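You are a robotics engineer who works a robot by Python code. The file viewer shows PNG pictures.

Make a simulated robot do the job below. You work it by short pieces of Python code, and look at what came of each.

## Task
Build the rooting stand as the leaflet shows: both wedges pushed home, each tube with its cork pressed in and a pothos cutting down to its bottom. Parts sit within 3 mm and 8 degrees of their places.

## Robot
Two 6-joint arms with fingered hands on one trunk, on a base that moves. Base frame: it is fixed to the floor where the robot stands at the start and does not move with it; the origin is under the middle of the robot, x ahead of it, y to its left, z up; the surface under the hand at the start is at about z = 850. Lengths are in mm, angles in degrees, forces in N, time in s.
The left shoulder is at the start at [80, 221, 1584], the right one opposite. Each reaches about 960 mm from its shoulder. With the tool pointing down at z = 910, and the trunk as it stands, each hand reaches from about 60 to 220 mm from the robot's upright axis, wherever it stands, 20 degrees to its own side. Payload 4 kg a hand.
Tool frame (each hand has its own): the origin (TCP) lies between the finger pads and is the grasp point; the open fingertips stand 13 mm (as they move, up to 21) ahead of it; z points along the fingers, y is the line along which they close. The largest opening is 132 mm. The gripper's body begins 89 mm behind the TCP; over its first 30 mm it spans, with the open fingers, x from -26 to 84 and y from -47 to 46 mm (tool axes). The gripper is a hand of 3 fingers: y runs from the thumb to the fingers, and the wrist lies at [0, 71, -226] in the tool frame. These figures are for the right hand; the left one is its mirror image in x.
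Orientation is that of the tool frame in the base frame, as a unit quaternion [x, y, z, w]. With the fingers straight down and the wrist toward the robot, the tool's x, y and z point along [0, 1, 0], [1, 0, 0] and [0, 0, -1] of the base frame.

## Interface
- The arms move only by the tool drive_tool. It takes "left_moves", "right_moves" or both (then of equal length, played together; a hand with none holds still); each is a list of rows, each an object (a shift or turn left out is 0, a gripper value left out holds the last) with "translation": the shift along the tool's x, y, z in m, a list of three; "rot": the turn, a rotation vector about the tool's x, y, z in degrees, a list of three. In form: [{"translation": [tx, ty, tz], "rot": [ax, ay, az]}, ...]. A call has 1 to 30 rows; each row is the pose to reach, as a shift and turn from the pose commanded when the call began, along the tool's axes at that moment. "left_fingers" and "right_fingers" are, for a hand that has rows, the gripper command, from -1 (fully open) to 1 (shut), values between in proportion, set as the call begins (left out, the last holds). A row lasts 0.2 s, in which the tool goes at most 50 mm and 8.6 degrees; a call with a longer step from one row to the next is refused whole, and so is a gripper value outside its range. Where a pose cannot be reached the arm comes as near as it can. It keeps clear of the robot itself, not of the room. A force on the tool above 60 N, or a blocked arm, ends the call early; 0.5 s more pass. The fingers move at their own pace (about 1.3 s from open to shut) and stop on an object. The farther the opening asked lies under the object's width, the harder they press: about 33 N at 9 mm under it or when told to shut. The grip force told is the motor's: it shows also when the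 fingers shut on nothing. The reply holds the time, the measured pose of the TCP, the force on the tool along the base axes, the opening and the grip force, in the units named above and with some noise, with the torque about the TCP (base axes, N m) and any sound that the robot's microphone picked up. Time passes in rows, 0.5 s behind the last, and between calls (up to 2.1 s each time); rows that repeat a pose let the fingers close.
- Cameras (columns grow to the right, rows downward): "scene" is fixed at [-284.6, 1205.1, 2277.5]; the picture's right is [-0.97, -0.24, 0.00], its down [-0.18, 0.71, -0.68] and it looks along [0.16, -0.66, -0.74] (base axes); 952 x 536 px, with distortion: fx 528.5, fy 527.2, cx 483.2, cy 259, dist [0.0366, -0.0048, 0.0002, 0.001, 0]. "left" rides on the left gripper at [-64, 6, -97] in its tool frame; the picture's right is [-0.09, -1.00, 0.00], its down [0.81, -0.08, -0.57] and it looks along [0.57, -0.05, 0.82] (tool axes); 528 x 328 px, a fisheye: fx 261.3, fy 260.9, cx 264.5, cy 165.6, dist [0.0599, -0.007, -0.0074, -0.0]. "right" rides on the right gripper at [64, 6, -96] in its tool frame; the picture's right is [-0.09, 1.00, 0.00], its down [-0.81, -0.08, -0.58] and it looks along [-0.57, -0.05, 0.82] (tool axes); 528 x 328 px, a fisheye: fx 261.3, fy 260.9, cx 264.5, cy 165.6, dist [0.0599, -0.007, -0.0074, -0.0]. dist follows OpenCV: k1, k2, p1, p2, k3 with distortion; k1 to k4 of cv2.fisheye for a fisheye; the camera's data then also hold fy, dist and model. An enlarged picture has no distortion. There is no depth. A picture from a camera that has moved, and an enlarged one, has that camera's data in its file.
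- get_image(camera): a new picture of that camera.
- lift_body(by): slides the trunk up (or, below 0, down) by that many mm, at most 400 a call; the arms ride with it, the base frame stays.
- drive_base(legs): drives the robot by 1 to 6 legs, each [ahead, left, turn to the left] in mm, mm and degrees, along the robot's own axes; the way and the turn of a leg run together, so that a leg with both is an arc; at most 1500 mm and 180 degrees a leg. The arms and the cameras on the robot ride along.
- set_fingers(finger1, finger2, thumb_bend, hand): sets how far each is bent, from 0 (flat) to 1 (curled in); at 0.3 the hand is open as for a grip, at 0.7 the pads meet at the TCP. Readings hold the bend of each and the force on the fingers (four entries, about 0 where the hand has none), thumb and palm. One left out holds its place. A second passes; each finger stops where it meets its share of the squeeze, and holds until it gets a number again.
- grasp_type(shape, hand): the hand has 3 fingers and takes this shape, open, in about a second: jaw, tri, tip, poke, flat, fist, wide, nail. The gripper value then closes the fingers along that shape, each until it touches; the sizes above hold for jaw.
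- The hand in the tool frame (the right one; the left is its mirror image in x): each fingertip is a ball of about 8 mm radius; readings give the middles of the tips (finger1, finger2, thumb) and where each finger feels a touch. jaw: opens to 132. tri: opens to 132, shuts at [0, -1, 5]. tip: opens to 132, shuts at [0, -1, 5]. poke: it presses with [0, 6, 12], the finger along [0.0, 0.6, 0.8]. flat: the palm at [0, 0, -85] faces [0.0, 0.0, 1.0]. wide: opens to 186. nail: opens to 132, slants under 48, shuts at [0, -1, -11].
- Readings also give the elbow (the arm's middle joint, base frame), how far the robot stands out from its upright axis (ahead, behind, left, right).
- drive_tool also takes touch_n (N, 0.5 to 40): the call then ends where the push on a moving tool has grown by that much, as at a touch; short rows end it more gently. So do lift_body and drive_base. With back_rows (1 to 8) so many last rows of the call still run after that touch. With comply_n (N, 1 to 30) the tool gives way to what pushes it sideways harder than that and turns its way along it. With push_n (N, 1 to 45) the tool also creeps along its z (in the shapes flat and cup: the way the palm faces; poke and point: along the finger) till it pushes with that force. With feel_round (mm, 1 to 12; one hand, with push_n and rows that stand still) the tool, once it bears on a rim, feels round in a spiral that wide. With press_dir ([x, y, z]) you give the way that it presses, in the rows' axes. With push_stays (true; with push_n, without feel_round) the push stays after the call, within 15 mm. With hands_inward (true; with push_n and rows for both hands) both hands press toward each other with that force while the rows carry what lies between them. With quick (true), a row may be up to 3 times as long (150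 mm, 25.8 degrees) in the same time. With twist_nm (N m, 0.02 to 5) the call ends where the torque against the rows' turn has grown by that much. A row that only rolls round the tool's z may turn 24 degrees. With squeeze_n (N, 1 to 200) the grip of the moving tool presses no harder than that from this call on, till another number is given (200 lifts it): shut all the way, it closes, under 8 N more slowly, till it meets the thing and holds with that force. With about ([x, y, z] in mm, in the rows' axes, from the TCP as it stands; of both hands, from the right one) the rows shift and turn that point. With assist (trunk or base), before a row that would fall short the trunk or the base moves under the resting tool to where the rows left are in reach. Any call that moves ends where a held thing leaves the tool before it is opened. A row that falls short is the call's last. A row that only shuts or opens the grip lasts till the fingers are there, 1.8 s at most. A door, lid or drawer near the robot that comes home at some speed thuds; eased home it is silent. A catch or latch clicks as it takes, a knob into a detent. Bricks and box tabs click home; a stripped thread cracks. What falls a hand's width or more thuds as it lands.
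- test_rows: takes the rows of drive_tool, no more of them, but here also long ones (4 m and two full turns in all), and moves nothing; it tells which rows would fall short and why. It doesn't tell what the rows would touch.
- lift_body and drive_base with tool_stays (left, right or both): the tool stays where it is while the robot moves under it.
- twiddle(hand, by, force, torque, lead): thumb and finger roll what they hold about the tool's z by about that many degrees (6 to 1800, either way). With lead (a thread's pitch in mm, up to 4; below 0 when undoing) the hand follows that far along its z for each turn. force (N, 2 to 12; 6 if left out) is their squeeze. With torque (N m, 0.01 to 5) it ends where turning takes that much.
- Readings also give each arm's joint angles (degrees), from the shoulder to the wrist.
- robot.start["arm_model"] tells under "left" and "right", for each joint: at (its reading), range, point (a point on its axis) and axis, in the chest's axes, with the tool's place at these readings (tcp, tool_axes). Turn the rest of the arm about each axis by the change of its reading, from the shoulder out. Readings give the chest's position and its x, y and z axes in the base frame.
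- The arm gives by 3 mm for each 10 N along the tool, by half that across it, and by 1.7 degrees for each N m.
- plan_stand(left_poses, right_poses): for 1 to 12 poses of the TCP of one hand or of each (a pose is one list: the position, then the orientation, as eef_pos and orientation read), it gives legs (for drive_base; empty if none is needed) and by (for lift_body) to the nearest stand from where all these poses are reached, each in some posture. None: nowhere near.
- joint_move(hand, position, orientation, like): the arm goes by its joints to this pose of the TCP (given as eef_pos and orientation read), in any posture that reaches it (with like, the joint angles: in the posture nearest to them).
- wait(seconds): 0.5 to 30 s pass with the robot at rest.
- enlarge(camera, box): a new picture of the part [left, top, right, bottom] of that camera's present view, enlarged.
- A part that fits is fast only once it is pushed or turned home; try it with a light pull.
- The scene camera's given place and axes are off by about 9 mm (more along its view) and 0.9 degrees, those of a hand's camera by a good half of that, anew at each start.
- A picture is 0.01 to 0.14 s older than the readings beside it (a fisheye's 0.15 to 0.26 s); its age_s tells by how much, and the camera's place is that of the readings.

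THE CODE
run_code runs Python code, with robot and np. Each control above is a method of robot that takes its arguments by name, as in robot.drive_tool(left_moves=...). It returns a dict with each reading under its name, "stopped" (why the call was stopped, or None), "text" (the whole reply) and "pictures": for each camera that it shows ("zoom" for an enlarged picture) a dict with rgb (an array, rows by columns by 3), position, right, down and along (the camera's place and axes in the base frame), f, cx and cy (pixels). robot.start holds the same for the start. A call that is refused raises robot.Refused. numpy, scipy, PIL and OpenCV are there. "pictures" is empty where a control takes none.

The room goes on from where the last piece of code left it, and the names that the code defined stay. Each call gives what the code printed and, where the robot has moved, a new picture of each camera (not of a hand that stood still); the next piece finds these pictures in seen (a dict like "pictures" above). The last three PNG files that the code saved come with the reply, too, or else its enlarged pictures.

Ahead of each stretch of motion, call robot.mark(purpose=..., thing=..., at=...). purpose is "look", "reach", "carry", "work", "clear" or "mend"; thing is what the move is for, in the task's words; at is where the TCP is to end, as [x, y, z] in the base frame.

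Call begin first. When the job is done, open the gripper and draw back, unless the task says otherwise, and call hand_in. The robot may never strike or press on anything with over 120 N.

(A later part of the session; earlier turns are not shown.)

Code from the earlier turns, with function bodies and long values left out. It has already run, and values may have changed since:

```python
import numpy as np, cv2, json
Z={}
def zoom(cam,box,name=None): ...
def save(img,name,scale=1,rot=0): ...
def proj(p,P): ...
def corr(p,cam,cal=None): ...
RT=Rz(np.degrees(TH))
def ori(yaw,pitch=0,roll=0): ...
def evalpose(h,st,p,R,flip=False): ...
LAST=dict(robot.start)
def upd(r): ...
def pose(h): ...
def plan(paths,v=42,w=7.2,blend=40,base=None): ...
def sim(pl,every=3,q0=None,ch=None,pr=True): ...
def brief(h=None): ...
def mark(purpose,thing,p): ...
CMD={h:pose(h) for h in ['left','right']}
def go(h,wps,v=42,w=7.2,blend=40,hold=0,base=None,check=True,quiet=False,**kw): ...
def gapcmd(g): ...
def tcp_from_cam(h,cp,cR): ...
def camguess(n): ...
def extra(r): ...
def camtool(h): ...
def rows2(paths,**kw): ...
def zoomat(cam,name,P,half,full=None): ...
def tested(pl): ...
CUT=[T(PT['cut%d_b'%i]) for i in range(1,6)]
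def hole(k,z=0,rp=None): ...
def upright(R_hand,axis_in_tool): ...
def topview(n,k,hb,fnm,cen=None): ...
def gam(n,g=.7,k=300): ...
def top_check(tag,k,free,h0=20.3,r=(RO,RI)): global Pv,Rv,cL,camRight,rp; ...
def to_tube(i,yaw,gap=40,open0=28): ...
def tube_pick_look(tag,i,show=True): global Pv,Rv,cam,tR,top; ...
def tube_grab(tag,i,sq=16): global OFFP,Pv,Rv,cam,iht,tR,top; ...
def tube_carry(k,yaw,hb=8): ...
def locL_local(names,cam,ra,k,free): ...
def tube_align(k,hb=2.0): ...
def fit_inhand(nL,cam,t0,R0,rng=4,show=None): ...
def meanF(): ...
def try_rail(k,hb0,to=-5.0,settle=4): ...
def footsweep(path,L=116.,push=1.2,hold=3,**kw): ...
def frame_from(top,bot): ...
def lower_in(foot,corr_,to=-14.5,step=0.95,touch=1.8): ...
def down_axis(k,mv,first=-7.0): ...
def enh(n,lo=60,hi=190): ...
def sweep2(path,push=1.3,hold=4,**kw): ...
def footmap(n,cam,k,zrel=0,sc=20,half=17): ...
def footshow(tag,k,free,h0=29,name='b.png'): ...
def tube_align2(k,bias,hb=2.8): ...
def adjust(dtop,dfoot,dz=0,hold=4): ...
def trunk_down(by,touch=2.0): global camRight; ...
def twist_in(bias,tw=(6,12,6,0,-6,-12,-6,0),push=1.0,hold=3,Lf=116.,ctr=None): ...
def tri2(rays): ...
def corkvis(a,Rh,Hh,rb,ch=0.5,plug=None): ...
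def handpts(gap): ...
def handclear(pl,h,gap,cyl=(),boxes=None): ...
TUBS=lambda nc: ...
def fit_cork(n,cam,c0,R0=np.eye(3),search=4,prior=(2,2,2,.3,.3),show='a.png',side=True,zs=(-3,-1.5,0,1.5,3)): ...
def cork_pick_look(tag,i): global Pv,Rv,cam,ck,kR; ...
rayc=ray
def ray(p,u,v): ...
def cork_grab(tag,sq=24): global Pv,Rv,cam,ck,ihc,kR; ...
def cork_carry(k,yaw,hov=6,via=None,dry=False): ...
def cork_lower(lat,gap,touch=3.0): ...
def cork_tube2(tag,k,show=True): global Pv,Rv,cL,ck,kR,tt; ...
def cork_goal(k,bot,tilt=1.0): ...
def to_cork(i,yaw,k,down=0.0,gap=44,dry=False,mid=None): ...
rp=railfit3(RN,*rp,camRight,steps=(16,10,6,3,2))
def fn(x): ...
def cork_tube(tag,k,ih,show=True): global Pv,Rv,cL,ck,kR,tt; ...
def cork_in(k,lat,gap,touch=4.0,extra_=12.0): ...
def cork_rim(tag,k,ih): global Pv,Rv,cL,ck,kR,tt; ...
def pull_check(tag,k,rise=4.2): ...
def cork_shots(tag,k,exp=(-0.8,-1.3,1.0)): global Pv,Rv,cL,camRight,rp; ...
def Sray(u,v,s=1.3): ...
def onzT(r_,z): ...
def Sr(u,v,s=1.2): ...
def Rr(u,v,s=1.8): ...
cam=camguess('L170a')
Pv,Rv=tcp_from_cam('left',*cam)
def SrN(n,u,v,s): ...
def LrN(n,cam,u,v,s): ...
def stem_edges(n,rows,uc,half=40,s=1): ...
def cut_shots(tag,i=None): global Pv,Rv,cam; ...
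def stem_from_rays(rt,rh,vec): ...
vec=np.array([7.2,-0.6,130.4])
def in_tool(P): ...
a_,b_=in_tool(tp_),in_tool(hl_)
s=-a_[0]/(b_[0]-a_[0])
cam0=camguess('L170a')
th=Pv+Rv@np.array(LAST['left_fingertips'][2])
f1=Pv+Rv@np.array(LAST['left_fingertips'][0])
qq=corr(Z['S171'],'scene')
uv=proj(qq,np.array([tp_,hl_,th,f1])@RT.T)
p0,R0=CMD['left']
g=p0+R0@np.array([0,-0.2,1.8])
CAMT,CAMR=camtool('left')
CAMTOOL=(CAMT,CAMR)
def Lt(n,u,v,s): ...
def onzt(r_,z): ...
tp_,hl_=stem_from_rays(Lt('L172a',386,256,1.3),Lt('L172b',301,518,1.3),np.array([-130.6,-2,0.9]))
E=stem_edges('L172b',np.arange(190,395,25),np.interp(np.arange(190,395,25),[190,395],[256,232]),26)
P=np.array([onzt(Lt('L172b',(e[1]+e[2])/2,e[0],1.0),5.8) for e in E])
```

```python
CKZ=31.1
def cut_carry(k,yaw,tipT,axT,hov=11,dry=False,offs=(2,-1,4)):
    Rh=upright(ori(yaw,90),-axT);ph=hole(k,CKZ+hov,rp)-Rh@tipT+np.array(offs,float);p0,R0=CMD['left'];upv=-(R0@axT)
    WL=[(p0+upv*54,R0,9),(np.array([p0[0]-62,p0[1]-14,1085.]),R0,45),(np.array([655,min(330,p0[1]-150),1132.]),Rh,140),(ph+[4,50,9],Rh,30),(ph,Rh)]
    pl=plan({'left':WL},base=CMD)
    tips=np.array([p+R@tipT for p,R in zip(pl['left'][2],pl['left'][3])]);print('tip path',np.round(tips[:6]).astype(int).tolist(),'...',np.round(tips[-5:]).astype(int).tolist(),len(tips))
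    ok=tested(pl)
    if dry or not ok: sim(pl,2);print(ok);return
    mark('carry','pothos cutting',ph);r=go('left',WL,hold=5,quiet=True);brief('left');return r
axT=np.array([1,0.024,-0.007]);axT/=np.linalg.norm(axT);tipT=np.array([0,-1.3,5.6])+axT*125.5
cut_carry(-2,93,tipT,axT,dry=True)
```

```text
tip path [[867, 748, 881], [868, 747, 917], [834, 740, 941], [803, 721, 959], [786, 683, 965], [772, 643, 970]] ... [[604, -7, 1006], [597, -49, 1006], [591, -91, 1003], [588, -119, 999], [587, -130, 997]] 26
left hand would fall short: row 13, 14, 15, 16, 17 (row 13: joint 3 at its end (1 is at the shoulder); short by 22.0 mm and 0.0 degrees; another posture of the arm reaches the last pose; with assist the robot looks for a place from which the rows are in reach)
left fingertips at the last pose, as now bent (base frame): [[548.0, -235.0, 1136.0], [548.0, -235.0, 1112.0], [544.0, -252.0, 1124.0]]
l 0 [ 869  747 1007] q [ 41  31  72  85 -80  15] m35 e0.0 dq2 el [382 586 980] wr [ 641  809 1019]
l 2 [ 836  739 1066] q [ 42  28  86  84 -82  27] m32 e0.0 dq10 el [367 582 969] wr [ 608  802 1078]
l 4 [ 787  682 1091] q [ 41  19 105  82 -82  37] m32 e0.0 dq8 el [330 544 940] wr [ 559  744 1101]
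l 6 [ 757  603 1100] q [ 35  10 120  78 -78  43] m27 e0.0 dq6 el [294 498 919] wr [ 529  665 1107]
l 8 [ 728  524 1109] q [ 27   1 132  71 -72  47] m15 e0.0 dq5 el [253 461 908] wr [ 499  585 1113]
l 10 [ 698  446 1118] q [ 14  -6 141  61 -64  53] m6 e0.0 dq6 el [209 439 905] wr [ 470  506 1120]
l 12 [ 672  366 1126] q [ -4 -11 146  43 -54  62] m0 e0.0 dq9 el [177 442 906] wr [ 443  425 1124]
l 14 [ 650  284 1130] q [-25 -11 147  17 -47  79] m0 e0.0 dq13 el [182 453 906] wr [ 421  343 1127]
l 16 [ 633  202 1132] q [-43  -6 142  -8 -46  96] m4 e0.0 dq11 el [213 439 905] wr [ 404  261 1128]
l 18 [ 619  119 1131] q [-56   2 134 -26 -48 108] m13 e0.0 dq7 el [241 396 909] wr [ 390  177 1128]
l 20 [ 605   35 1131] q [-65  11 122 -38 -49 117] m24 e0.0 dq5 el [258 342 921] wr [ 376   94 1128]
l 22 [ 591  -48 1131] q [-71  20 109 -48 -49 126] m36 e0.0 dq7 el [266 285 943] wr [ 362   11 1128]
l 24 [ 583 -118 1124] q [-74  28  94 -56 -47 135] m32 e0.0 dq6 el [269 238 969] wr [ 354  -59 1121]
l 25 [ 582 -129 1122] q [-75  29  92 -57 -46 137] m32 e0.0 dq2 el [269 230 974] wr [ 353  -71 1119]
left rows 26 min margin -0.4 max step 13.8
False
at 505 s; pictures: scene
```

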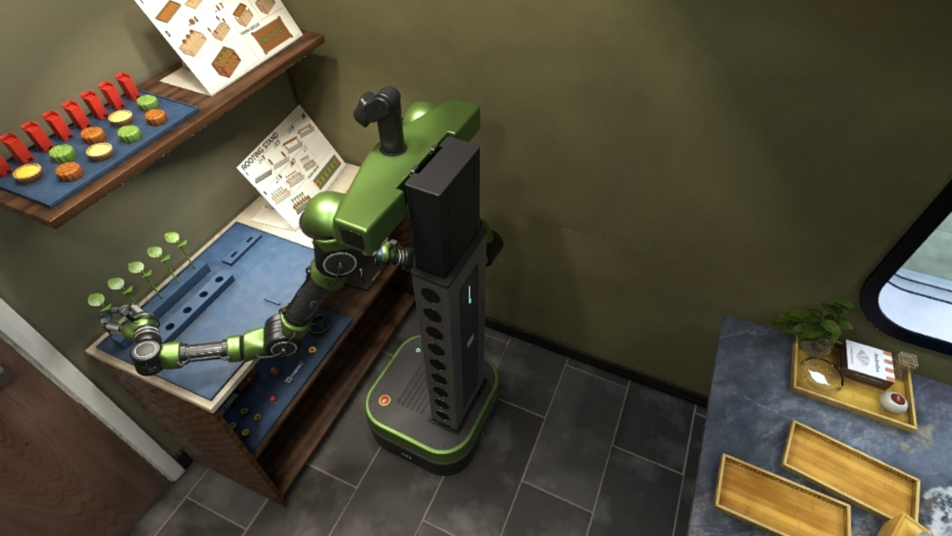

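```python
z=zoom('scene',[225,95,355,240]);Z['S173']=z;save(z,'a.png',1.0);print(z['rgb'].shape)
def cut_carry(k,yaw,tipT,axT,hov=11,dry=False,offs=(2,-1,4)):
    Rh=upright(ori(yaw,90),-axT);ph=hole(k,CKZ+hov,rp)-Rh@tipT+np.array(offs,float);p0,R0=CMD['left'];upv=-(R0@axT)
    WL=[(p0+upv*54,R0,9),(np.array([p0[0]-68,p0[1]-14,1062.]),R0,45),(np.array([700,min(340,p0[1]-130),1070.]),Rh,110),(np.array([622,max(185,ph[1]+80),1128.]),Rh,60),(ph+[3,30,8],Rh,20),(ph,Rh)]
    pl=plan({'left':WL},base=CMD)
    tips=np.array([p+R@tipT for p,R in zip(pl['left'][2],pl['left'][3])]);print('tip path',np.round(tips[:6]).astype(int).tolist(),'...',np.round(tips[tips[:,1]<260]).astype(int).tolist(),len(tips))
    ok=tested(pl)
    if dry or not ok: sim(pl,2);print(ok);return
    mark('carry','pothos cutting',ph);r=go('left',WL,hold=5,quiet=True);brief('left');return r
cut_carry(-2,93,tipT,axT,dry=True)
```

```text
(537, 952, 3)
tip path [[867, 748, 881], [867, 747, 917], [828, 740, 929], [796, 716, 936], [784, 676, 938], [775, 635, 938]] ... [[654, 237, 983], [638, 199, 994], [626, 159, 1001], [619, 118, 1003], [614, 76, 1003], [608, 34, 1004], [603, -7, 1004], [597, -49, 1004], [592, -91, 1004], [588, -119, 1000], [587, -130, 997]] 26
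l 0 [ 869  747 1007] q [ 41  31  72  85 -80  15] m35 e0.0 dq2 el [382 586 980] wr [ 641  809 1019]
l 2 [ 830  738 1055] q [ 43  27  86  84 -82  26] m32 e0.0 dq10 el [361 578 965] wr [ 603  801 1066]
l 4 [ 785  675 1063] q [ 41  16 104  82 -81  33] m33 e0.0 dq7 el [319 532 933] wr [ 557  737 1073]
l 6 [ 764  593 1065] q [ 33   7 117  78 -75  37] m30 e0.0 dq5 el [280 485 914] wr [ 536  654 1071]
l 8 [ 743  511 1067] q [ 23  -2 126  72 -67  40] m20 e0.0 dq5 el [237 451 906] wr [ 515  571 1070]
l 10 [ 723  429 1068] q [ 10  -8 133  62 -56  44] m14 e0.0 dq7 el [195 437 905] wr [ 494  489 1068]
l 12 [ 698  349 1076] q [ -7 -12 137  46 -44  55] m9 e0.0 dq9 el [170 445 907] wr [ 469  408 1073]
l 14 [ 666  273 1095] q [-26 -12 141  18 -39  77] m6 e0.0 dq14 el [175 457 907] wr [ 437  332 1092]
l 16 [ 632  200 1120] q [-43  -7 141  -9 -43  97] m5 e0.0 dq12 el [206 445 905] wr [ 403  259 1116]
l 18 [ 613  119 1128] q [-57   1 134 -27 -48 109] m13 e0.0 dq7 el [237 401 908] wr [ 384  178 1125]
l 20 [ 602   35 1129] q [-65  11 122 -38 -49 118] m24 e0.0 dq6 el [256 344 920] wr [ 373   94 1126]
l 22 [ 591  -48 1130] q [-71  20 108 -48 -48 126] m36 e0.0 dq7 el [266 285 943] wr [ 362   10 1126]
l 24 [ 583 -118 1125] q [-74  28  94 -56 -47 135] m32 e0.0 dq6 el [269 237 970] wr [ 354  -60 1122]
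l 25 [ 582 -129 1122] q [-75  29  92 -57 -46 137] m32 e0.0 dq2 el [269 230 974] wr [ 353  -71 1119]
left rows 26 min margin 5.4 max step 14.8
True
at 505 s; pictures: scene, a.png
```

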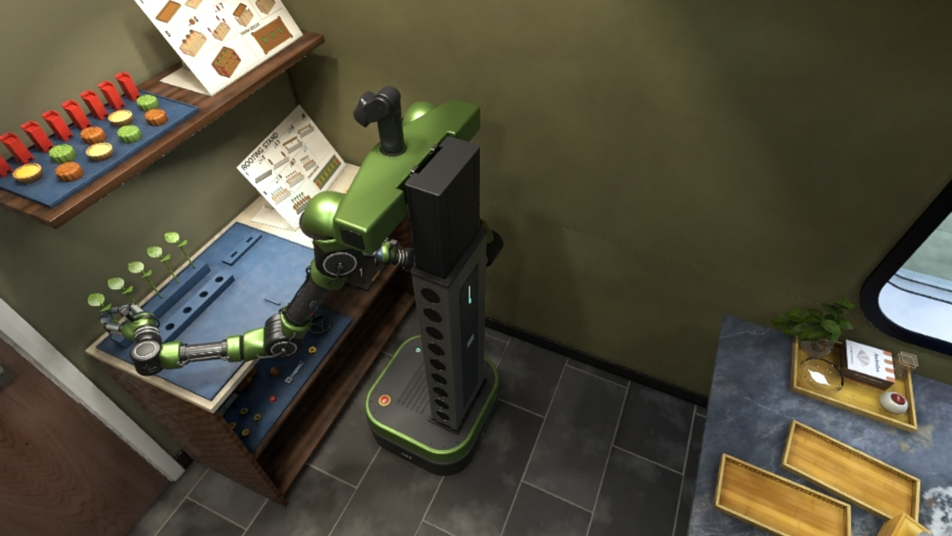

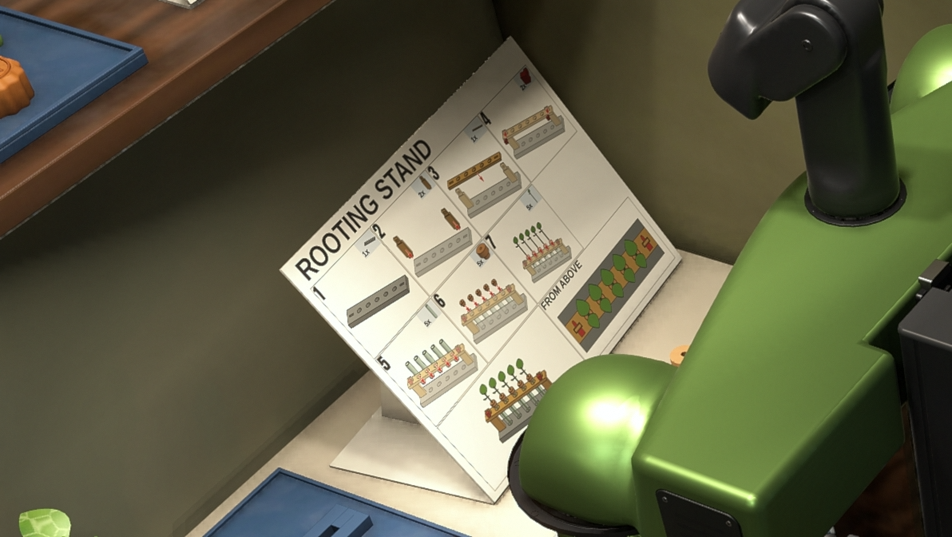

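```python
bl=onzT(SrN('S173',495,502,1.0),851);br=onzT(SrN('S173',682,258,1.0),851);o,d=SrN('S173',279,269,1.0);tl_=o+d*(bl[1]-o[1])/d[1];print(bl,br,tl_)
if bl[1]<200 and bl[0]>690:
    r=cut_carry(-2,93,tipT,axT);print(LAST['left_fingertips'],LAST['left_finger forces'])
    Z['L174a']=zoom('left',[190,20,330,160]);Z['L174b']=zoom('left',[205,215,290,328]);Z['R174']=zoom('right',[425,0,505,80])
    save(Z['L174a'],'a.png',1.1);save(Z['L174b'],'b.png',1.3);save(gam('R174',.7,330),'c.png',1.3)
```

```text
[729.87 142.82 851.  ] [ 797.65 -271.71  851.  ] [ 916.9   142.82 1081.52]
tip path [[867, 748, 881], [867, 747, 917], [828, 740, 929], [796, 716, 936], [784, 676, 938], [775, 635, 938]] ... [[654, 237, 983], [638, 199, 994], [626, 159, 1001], [619, 118, 1003], [614, 76, 1003], [608, 34, 1004], [603, -7, 1004], [597, -49, 1004], [592, -91, 1004], [588, -119, 1000], [587, -130, 997]] 26
  >> ['stopped in row 8 (left hand): the held thing left the tool; the commanded pose is now the measured one']
left t511.0 p [ 614.36  146.01 1126.  ] y [-0.06  1.   -0.03] z [1.   0.06 0.01] F [0.65 0.33 0.4 ] gap 0.0 gf 7.1 q [-54.4  -2.3 137.5 -24.7 -46.4 108.3]
[[-11.4, 4.4, 4.7], [12.0, 3.8, 5.7], [0.2, -7.1, 4.4]] [0.1, 0.1, 0.0, 0.1, 0.0, 0.1]
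at 511 s; pictures: scene, left, a.png, b.png, c.png
```

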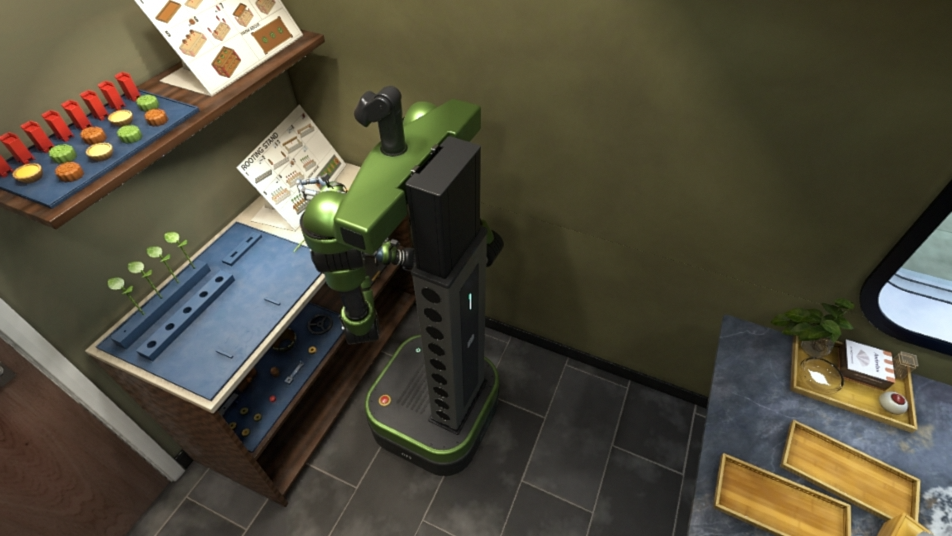

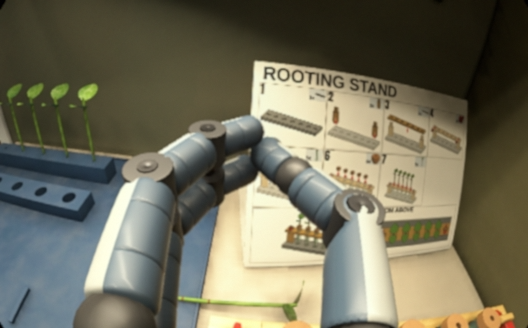

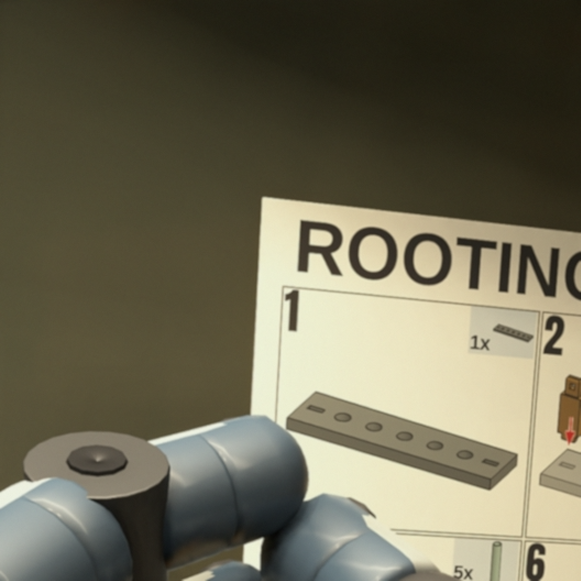

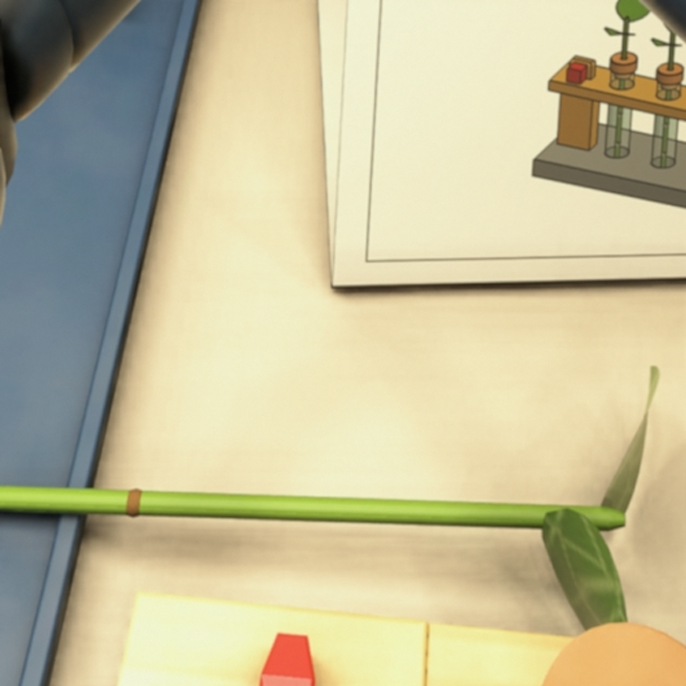

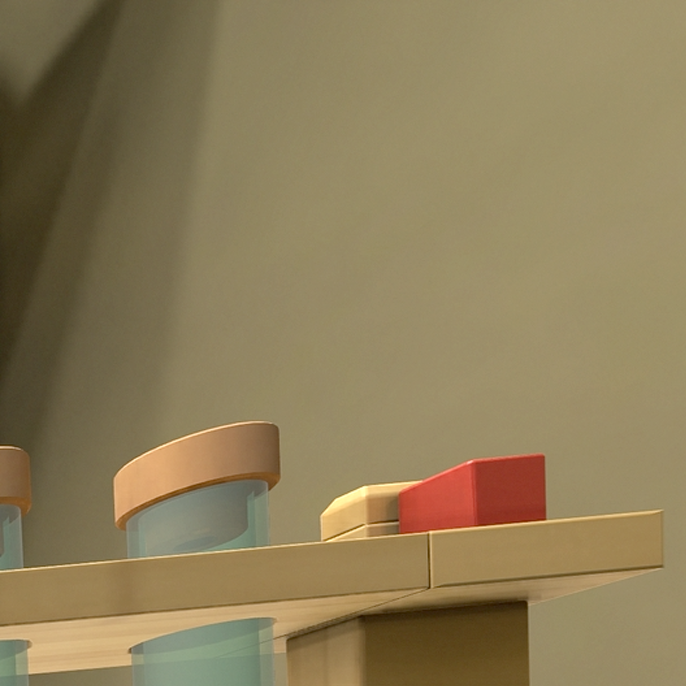

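```python
CMD['left']=(pose('left')[0]+[3.0,0,-1.0],CMD['left'][1])
Z['L175']=zoom('left',[130,262,330,328]);cam=camguess('L175');save(Z['L175'],'a.png',2.0);print(Z['L175']['rgb'].shape,cam[0])
Z['S175']=zoom('scene',[280,222,320,262]);save(Z['S175'],'b.png',1.0)
Z['R175']=zoom('right',[150,140,280,210]);save(gam('R175',.8,300),'c.png',2.0)
```

```text
(528, 528, 3) [ 510.16  146.79 1193.26]
at 511 s; pictures: a.png, b.png, c.png
```

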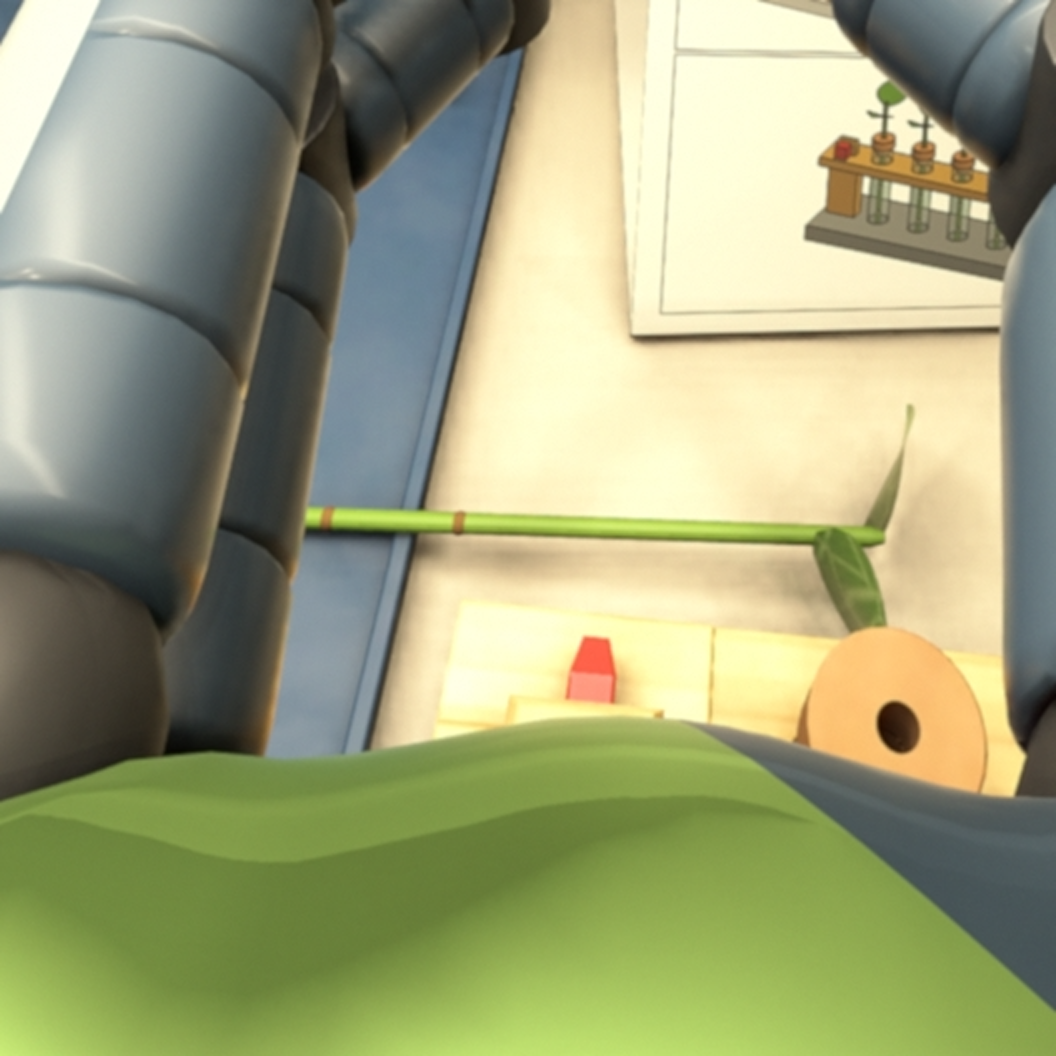

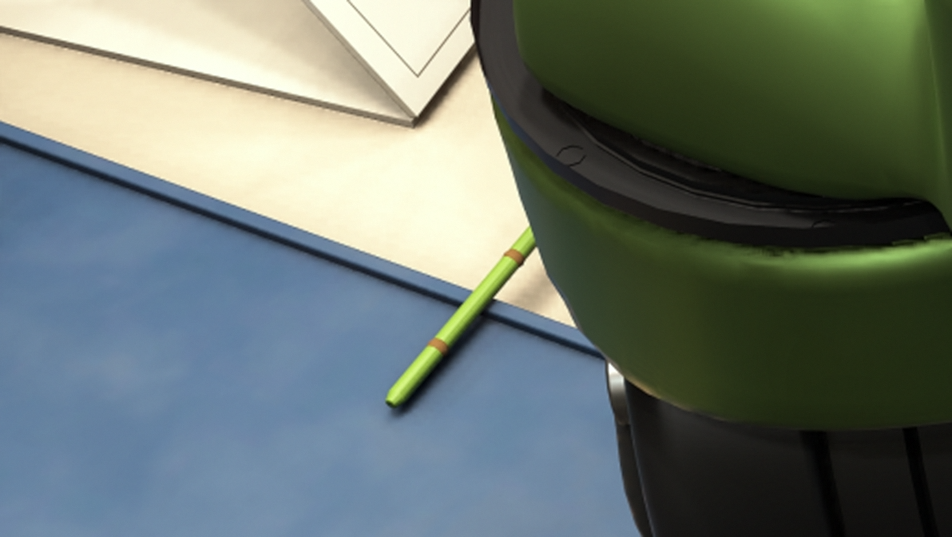

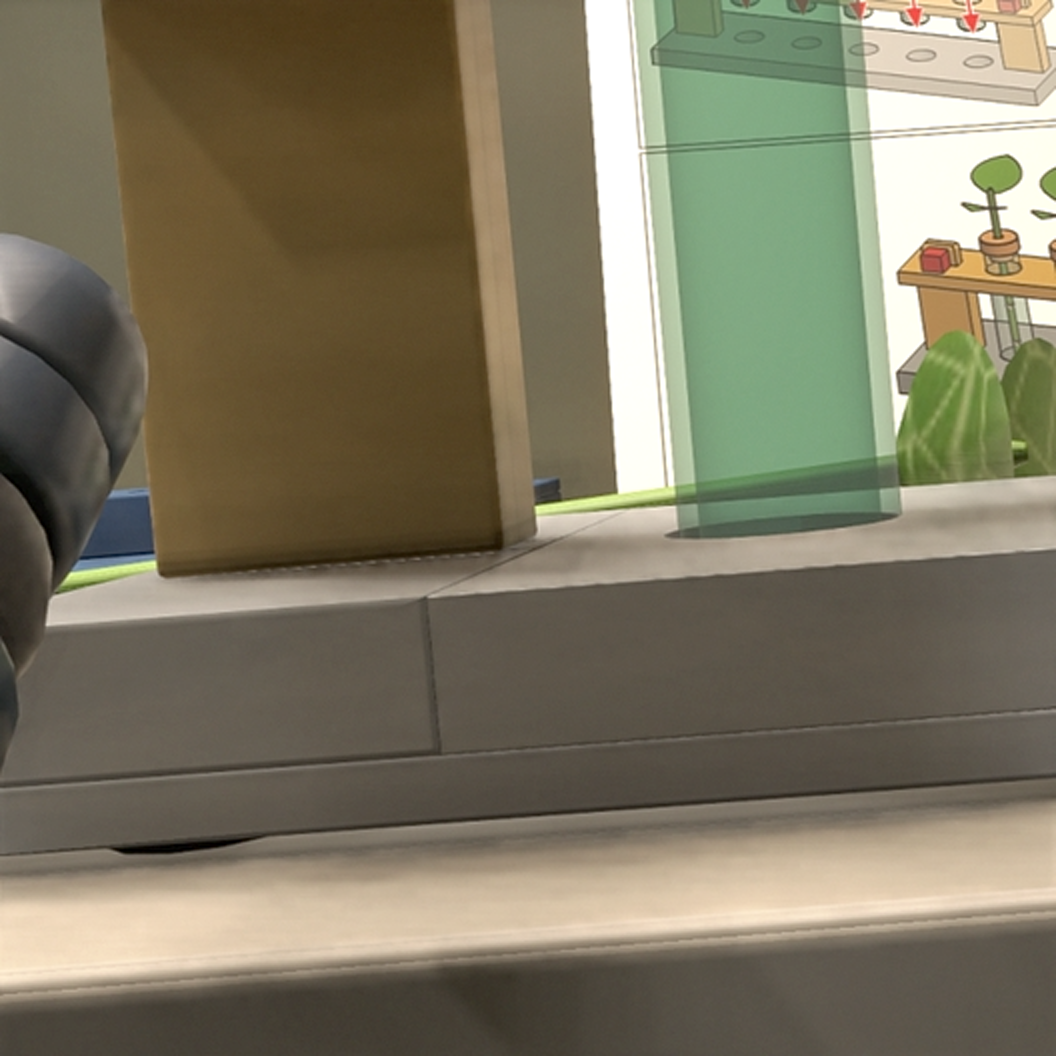

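```python
mark('mend','change to the nail pinch after the cutting slipped',pose('left')[0])
r=upd(robot.grasp_type(shape='nail',hand='left'));extra(r);print(LAST['left_fingertips'],LAST['left_finger_gap'],LAST['left_bend'])
p0,R0=CMD['left'];YP=84;RC=ori(YP,87)
stem3=CUT[3]+[4.7,-1.0,86];preC=stem3-RC[:,2]*75+[2.5,-2,7]
WL=[(np.array([705,350,1070.]),ori(88,88),110),(preC+[-30,-60,25],RC,50),(preC,RC)]
pl=plan({'left':WL},base=CMD);sim(pl,3);ok=tested(pl);print(ok,evalpose('left',(137,218,0,1281),stem3+[12,0,0],RC))
if ok:
    mark('reach','pothos cutting 2',preC);r=go('left',WL,hold=2,fingers=gapcmd(22),quiet=True);brief('left');print(LAST['left_fingertips'],LAST['left_bend'])
    Z['L176']=zoom('left',[170,90,350,270]);save(gam('L176',.7,330),'a.png',1.5);zoomat('scene','S176',pose('left')[0]+[-15,0,0],(28,18));save(gam('S176',.8,300),'b.png',1.1)
```

```text
[[-12.5, 67.9, 8.2], [12.4, 67.4, 8.2], [0.2, -73.0, 5.1]] 131.1 [0.34, 0.34, 0.3]
l 0 [ 623  160 1121] q [-50  -3 138 -18 -45 104] m9 e0.0 dq6 el [220 426 906] wr [ 394  219 1118]
l 3 [ 668  265 1093] q [-24 -11 140  24 -42  73] m6 e0.0 dq16 el [180 452 907] wr [ 442  335 1096]
l 6 [ 709  379 1066] q [  4  -9 135  60 -57  47] m12 e0.0 dq9 el [187 437 906] wr [ 487  458 1073]
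l 9 [ 740  497 1042] q [ 25  -1 122  77 -73  35] m24 e0.0 dq6 el [237 451 907] wr [ 520  583 1052]
l 12 [ 769  615 1019] q [ 38  11 104  85 -86  27] m29 e0.0 dq7 el [295 506 922] wr [ 551  708 1031]
l 15 [800 685 993] q [ 42  20  86  87 -89  18] m25 e0.0 dq2 el [333 550 944] wr [ 583  778 1005]
left rows 16 min margin 6.6 max step 16.1
True m  31 D 628 q[ 37  29  71  86 -83  12] el[384 567 972] wr[659 773 994]
left t516.5 p [796.11 687.01 994.3 ] y [0.1  0.99 0.  ] z [ 0.99 -0.1  -0.05] F [-0.51 -0.    0.2 ] gap 22.4 gf 0.1 q [ 42.9  19.2  88.2  87.7 -89.5  19.1]
[[-12.0, 18.9, -10.6], [11.6, 19.7, -10.7], [0.7, -20.5, -11.5]] [0.69, 0.69, 0.48]
at 517 s; pictures: scene, left, a.png, b.png
```

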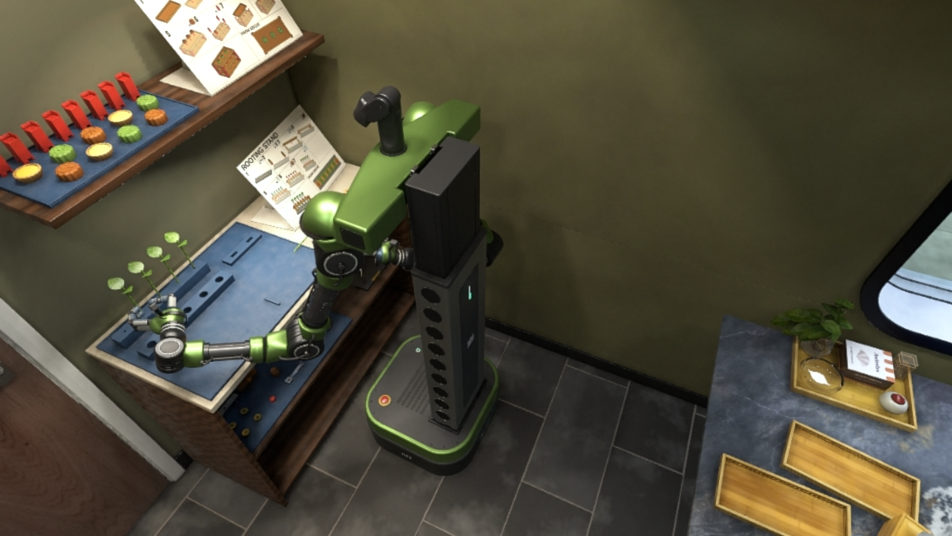

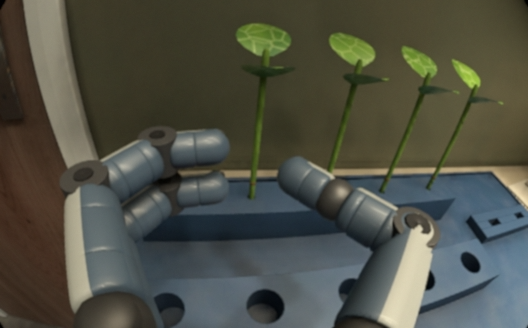

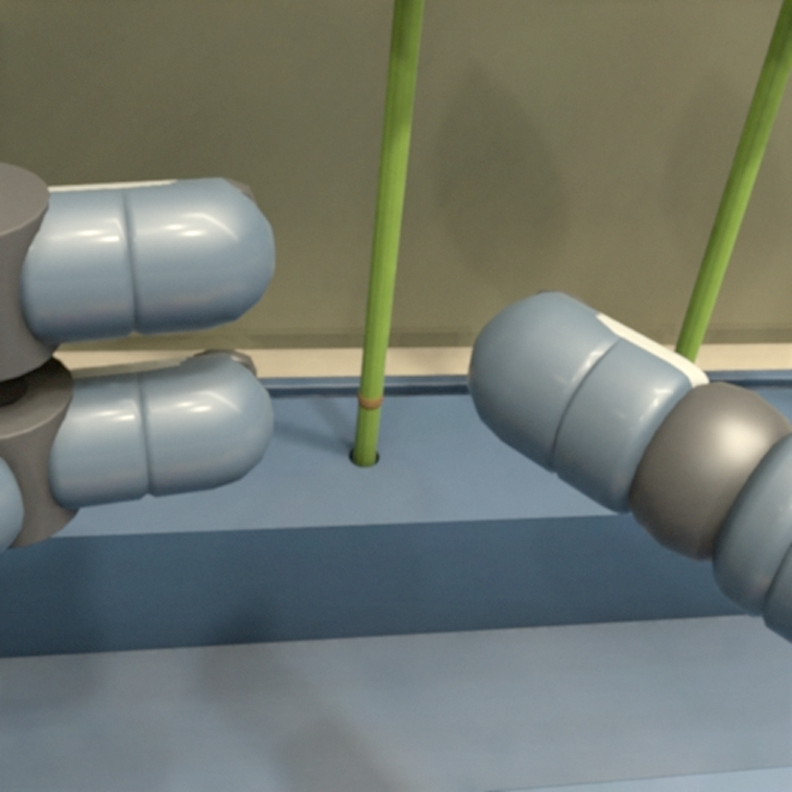

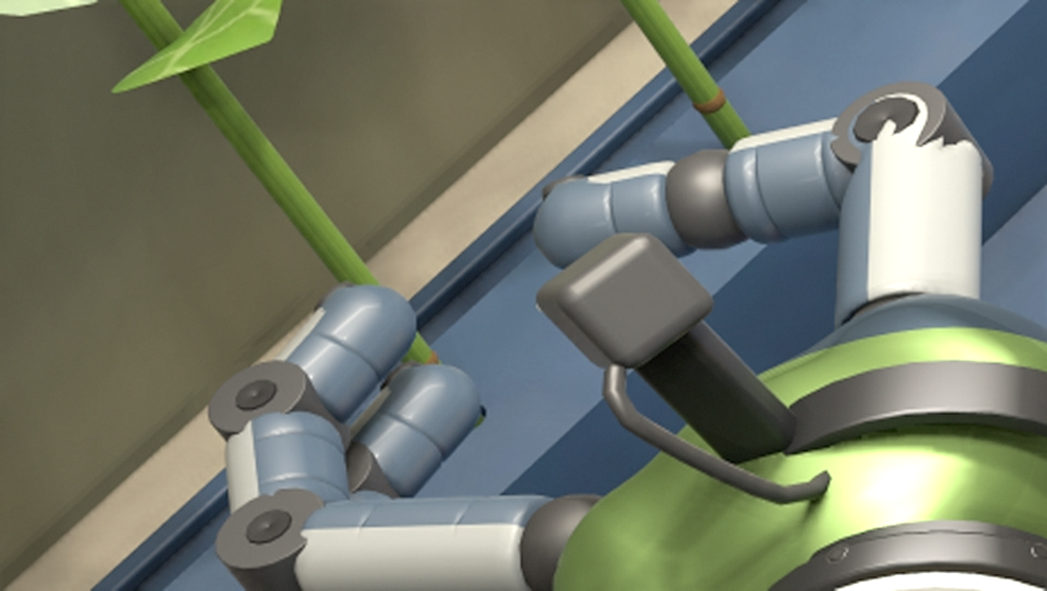

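```python
Z['L177a']=zoom('left',[220,10,310,100]);Z['L177b']=zoom('left',[210,130,300,220]);cam=camguess('L177a');Pv,Rv=tcp_from_cam('left',*cam)
zoomat('scene','S177',CUT[3]+[0,0,75],(44,30));save(Z['L177a'],'a.png',1.3);save(Z['L177b'],'b.png',1.3);save(Z['S177'],'c.png',1.0);print(Pv,CMD['left'][0]-Pv)
```

```text
[798.31 687.86 993.36] [ 1.52 -3.33 -0.16]
at 517 s; pictures: a.png, b.png, c.png
```

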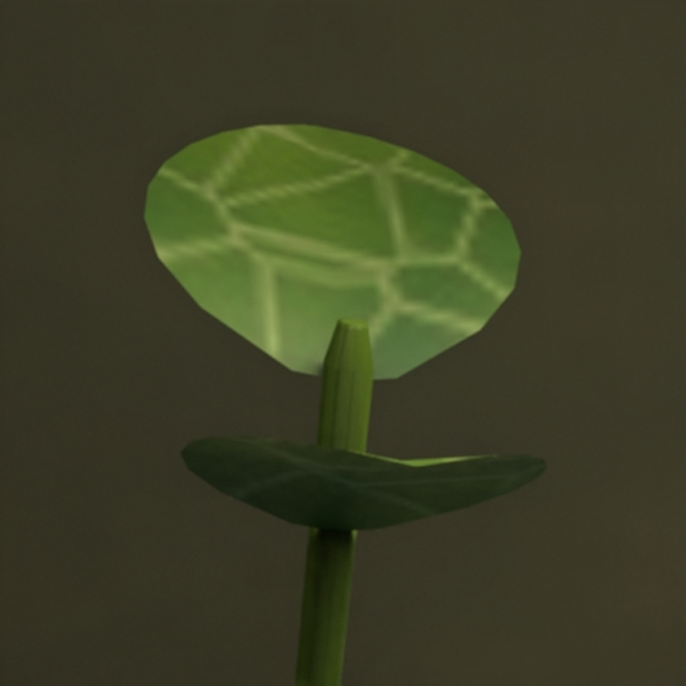

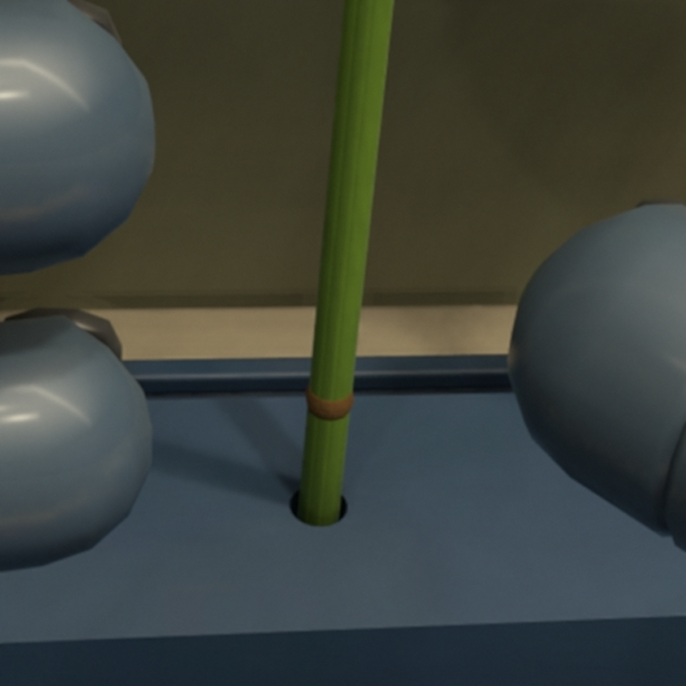

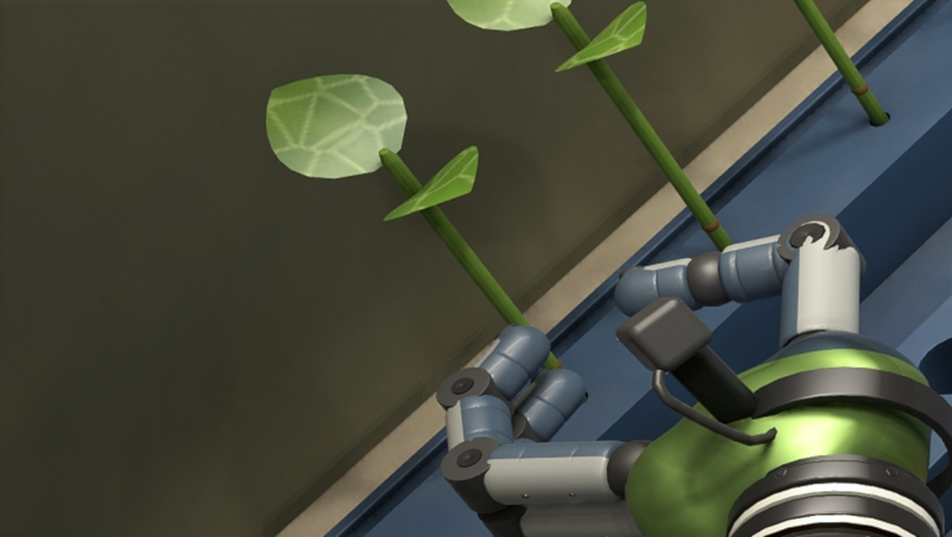

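```python
import inspect, linecache
ks=[k for k in linecache.cache if k.startswith('code')]
import PIL.Image as Im
a=robot.get_image(camera='left')['pictures']['left']['rgb'];b=robot.get_image(camera='scene')['pictures']['scene']['rgb']
Im.fromarray(a).resize((1056,656)).save('l.png');Im.fromarray(b).save('s.png')
Im.fromarray(np.hstack([np.array(Im.fromarray(Z['L177a']['rgb']).resize((600,600))),np.array(Im.fromarray(Z['L177b']['rgb']).resize((412,600)))])).save('z.png')
```

```text
at 517 s; pictures: l.png, s.png, z.png
```

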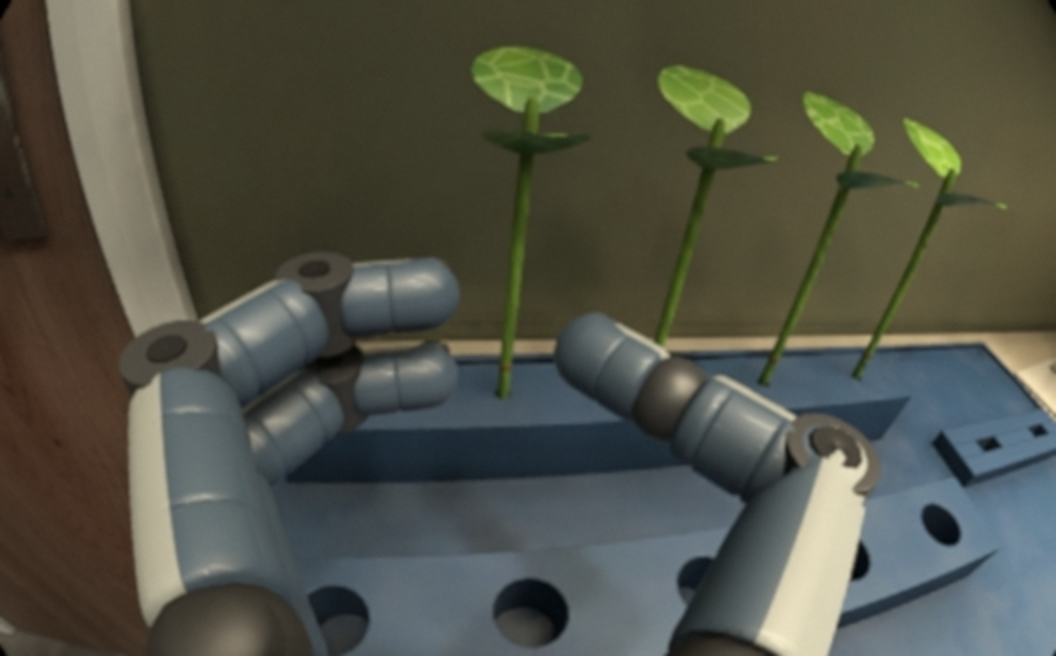

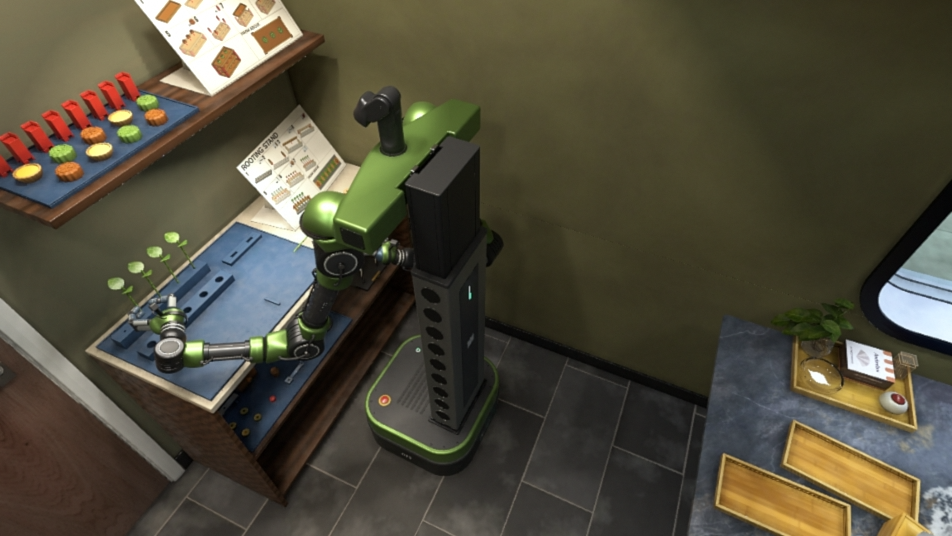

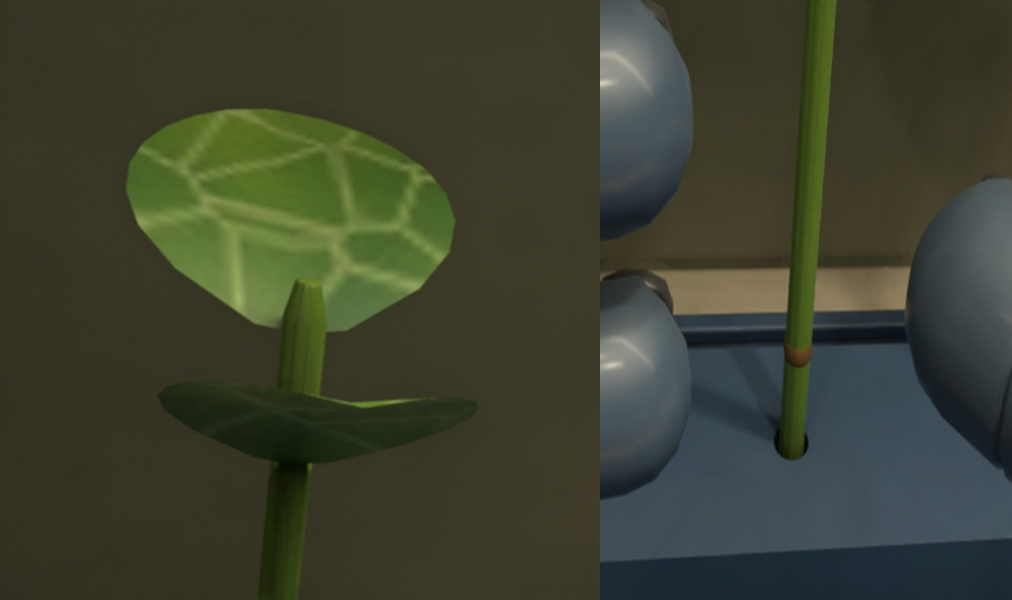

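```python
print([k for k in Z if k[1:4] in ('170','171','172','173','174','175','176','177')])
a=robot.get_image(camera='right')['pictures']['right']['rgb'];Im.fromarray(a).resize((1056,656)).save('r.png')
ims=[np.array(Im.fromarray(Z[k]['rgb']).resize((int(Z[k]['rgb'].shape[1]*600/Z[k]['rgb'].shape[0]),600))) for k in ('L171b','L172b','L170')]
Im.fromarray(np.hstack(ims)).save('z.png')
ims=[np.array(Im.fromarray(Z[k]['rgb']).resize((int(Z[k]['rgb'].shape[1]*500/Z[k]['rgb'].shape[0]),500))) for k in ('S171','S172')]
Im.fromarray(np.hstack(ims)).save('y.png')
print({k:v for k,v in LAST.items() if k.startswith('left')})
```

```text
['L170', 'L170a', 'L170b', 'S170', 'L171a', 'L171b', 'S171', 'L172a', 'L172b', 'S172', 'S173', 'L174a', 'L174b', 'R174', 'L175', 'S175', 'R175', 'L176', 'S176', 'L177a', 'L177b', 'S177']
{'left_eef_pos': [916.2, 516.1, 994.3], 'left_orientation': [0.108, 0.716, -0.103, 0.683], 'left_wrist_force': [-0.5, 0.1, 0.2], 'left_moment': [0.01, 0.0, 0.0], 'left_finger_gap': 22.4, 'left_gripper_force': 0.1, 'left_shape': 'nail', 'left_bend': [0.69, 0.69, 0.48], 'left_finger forces': [0.0, 0.1, 0.0, 0.0, 0.1, 0.1], 'left_fingertips': [[-12.0, 18.9, -10.6], [11.6, 19.7, -10.7], [0.7, -20.5, -11.5]], 'left_joint angles': [42.9, 19.2, 0.0, 88.2, 87.7, -89.5, 19.1], 'left_elbow': [433.6, 471.1, 939.4], "left joints allow a turn about the tool's z of": [200.0, -140.0], 'left_mean force': [-0.11, 0.09, -0.03], 'left_touch': [[-11.0, -0.3, 7.2], [13.1, 1.5, 5.8], [0.0, -3.2, 5.5]]}
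at 517 s; pictures: r.png, z.png, y.png
```

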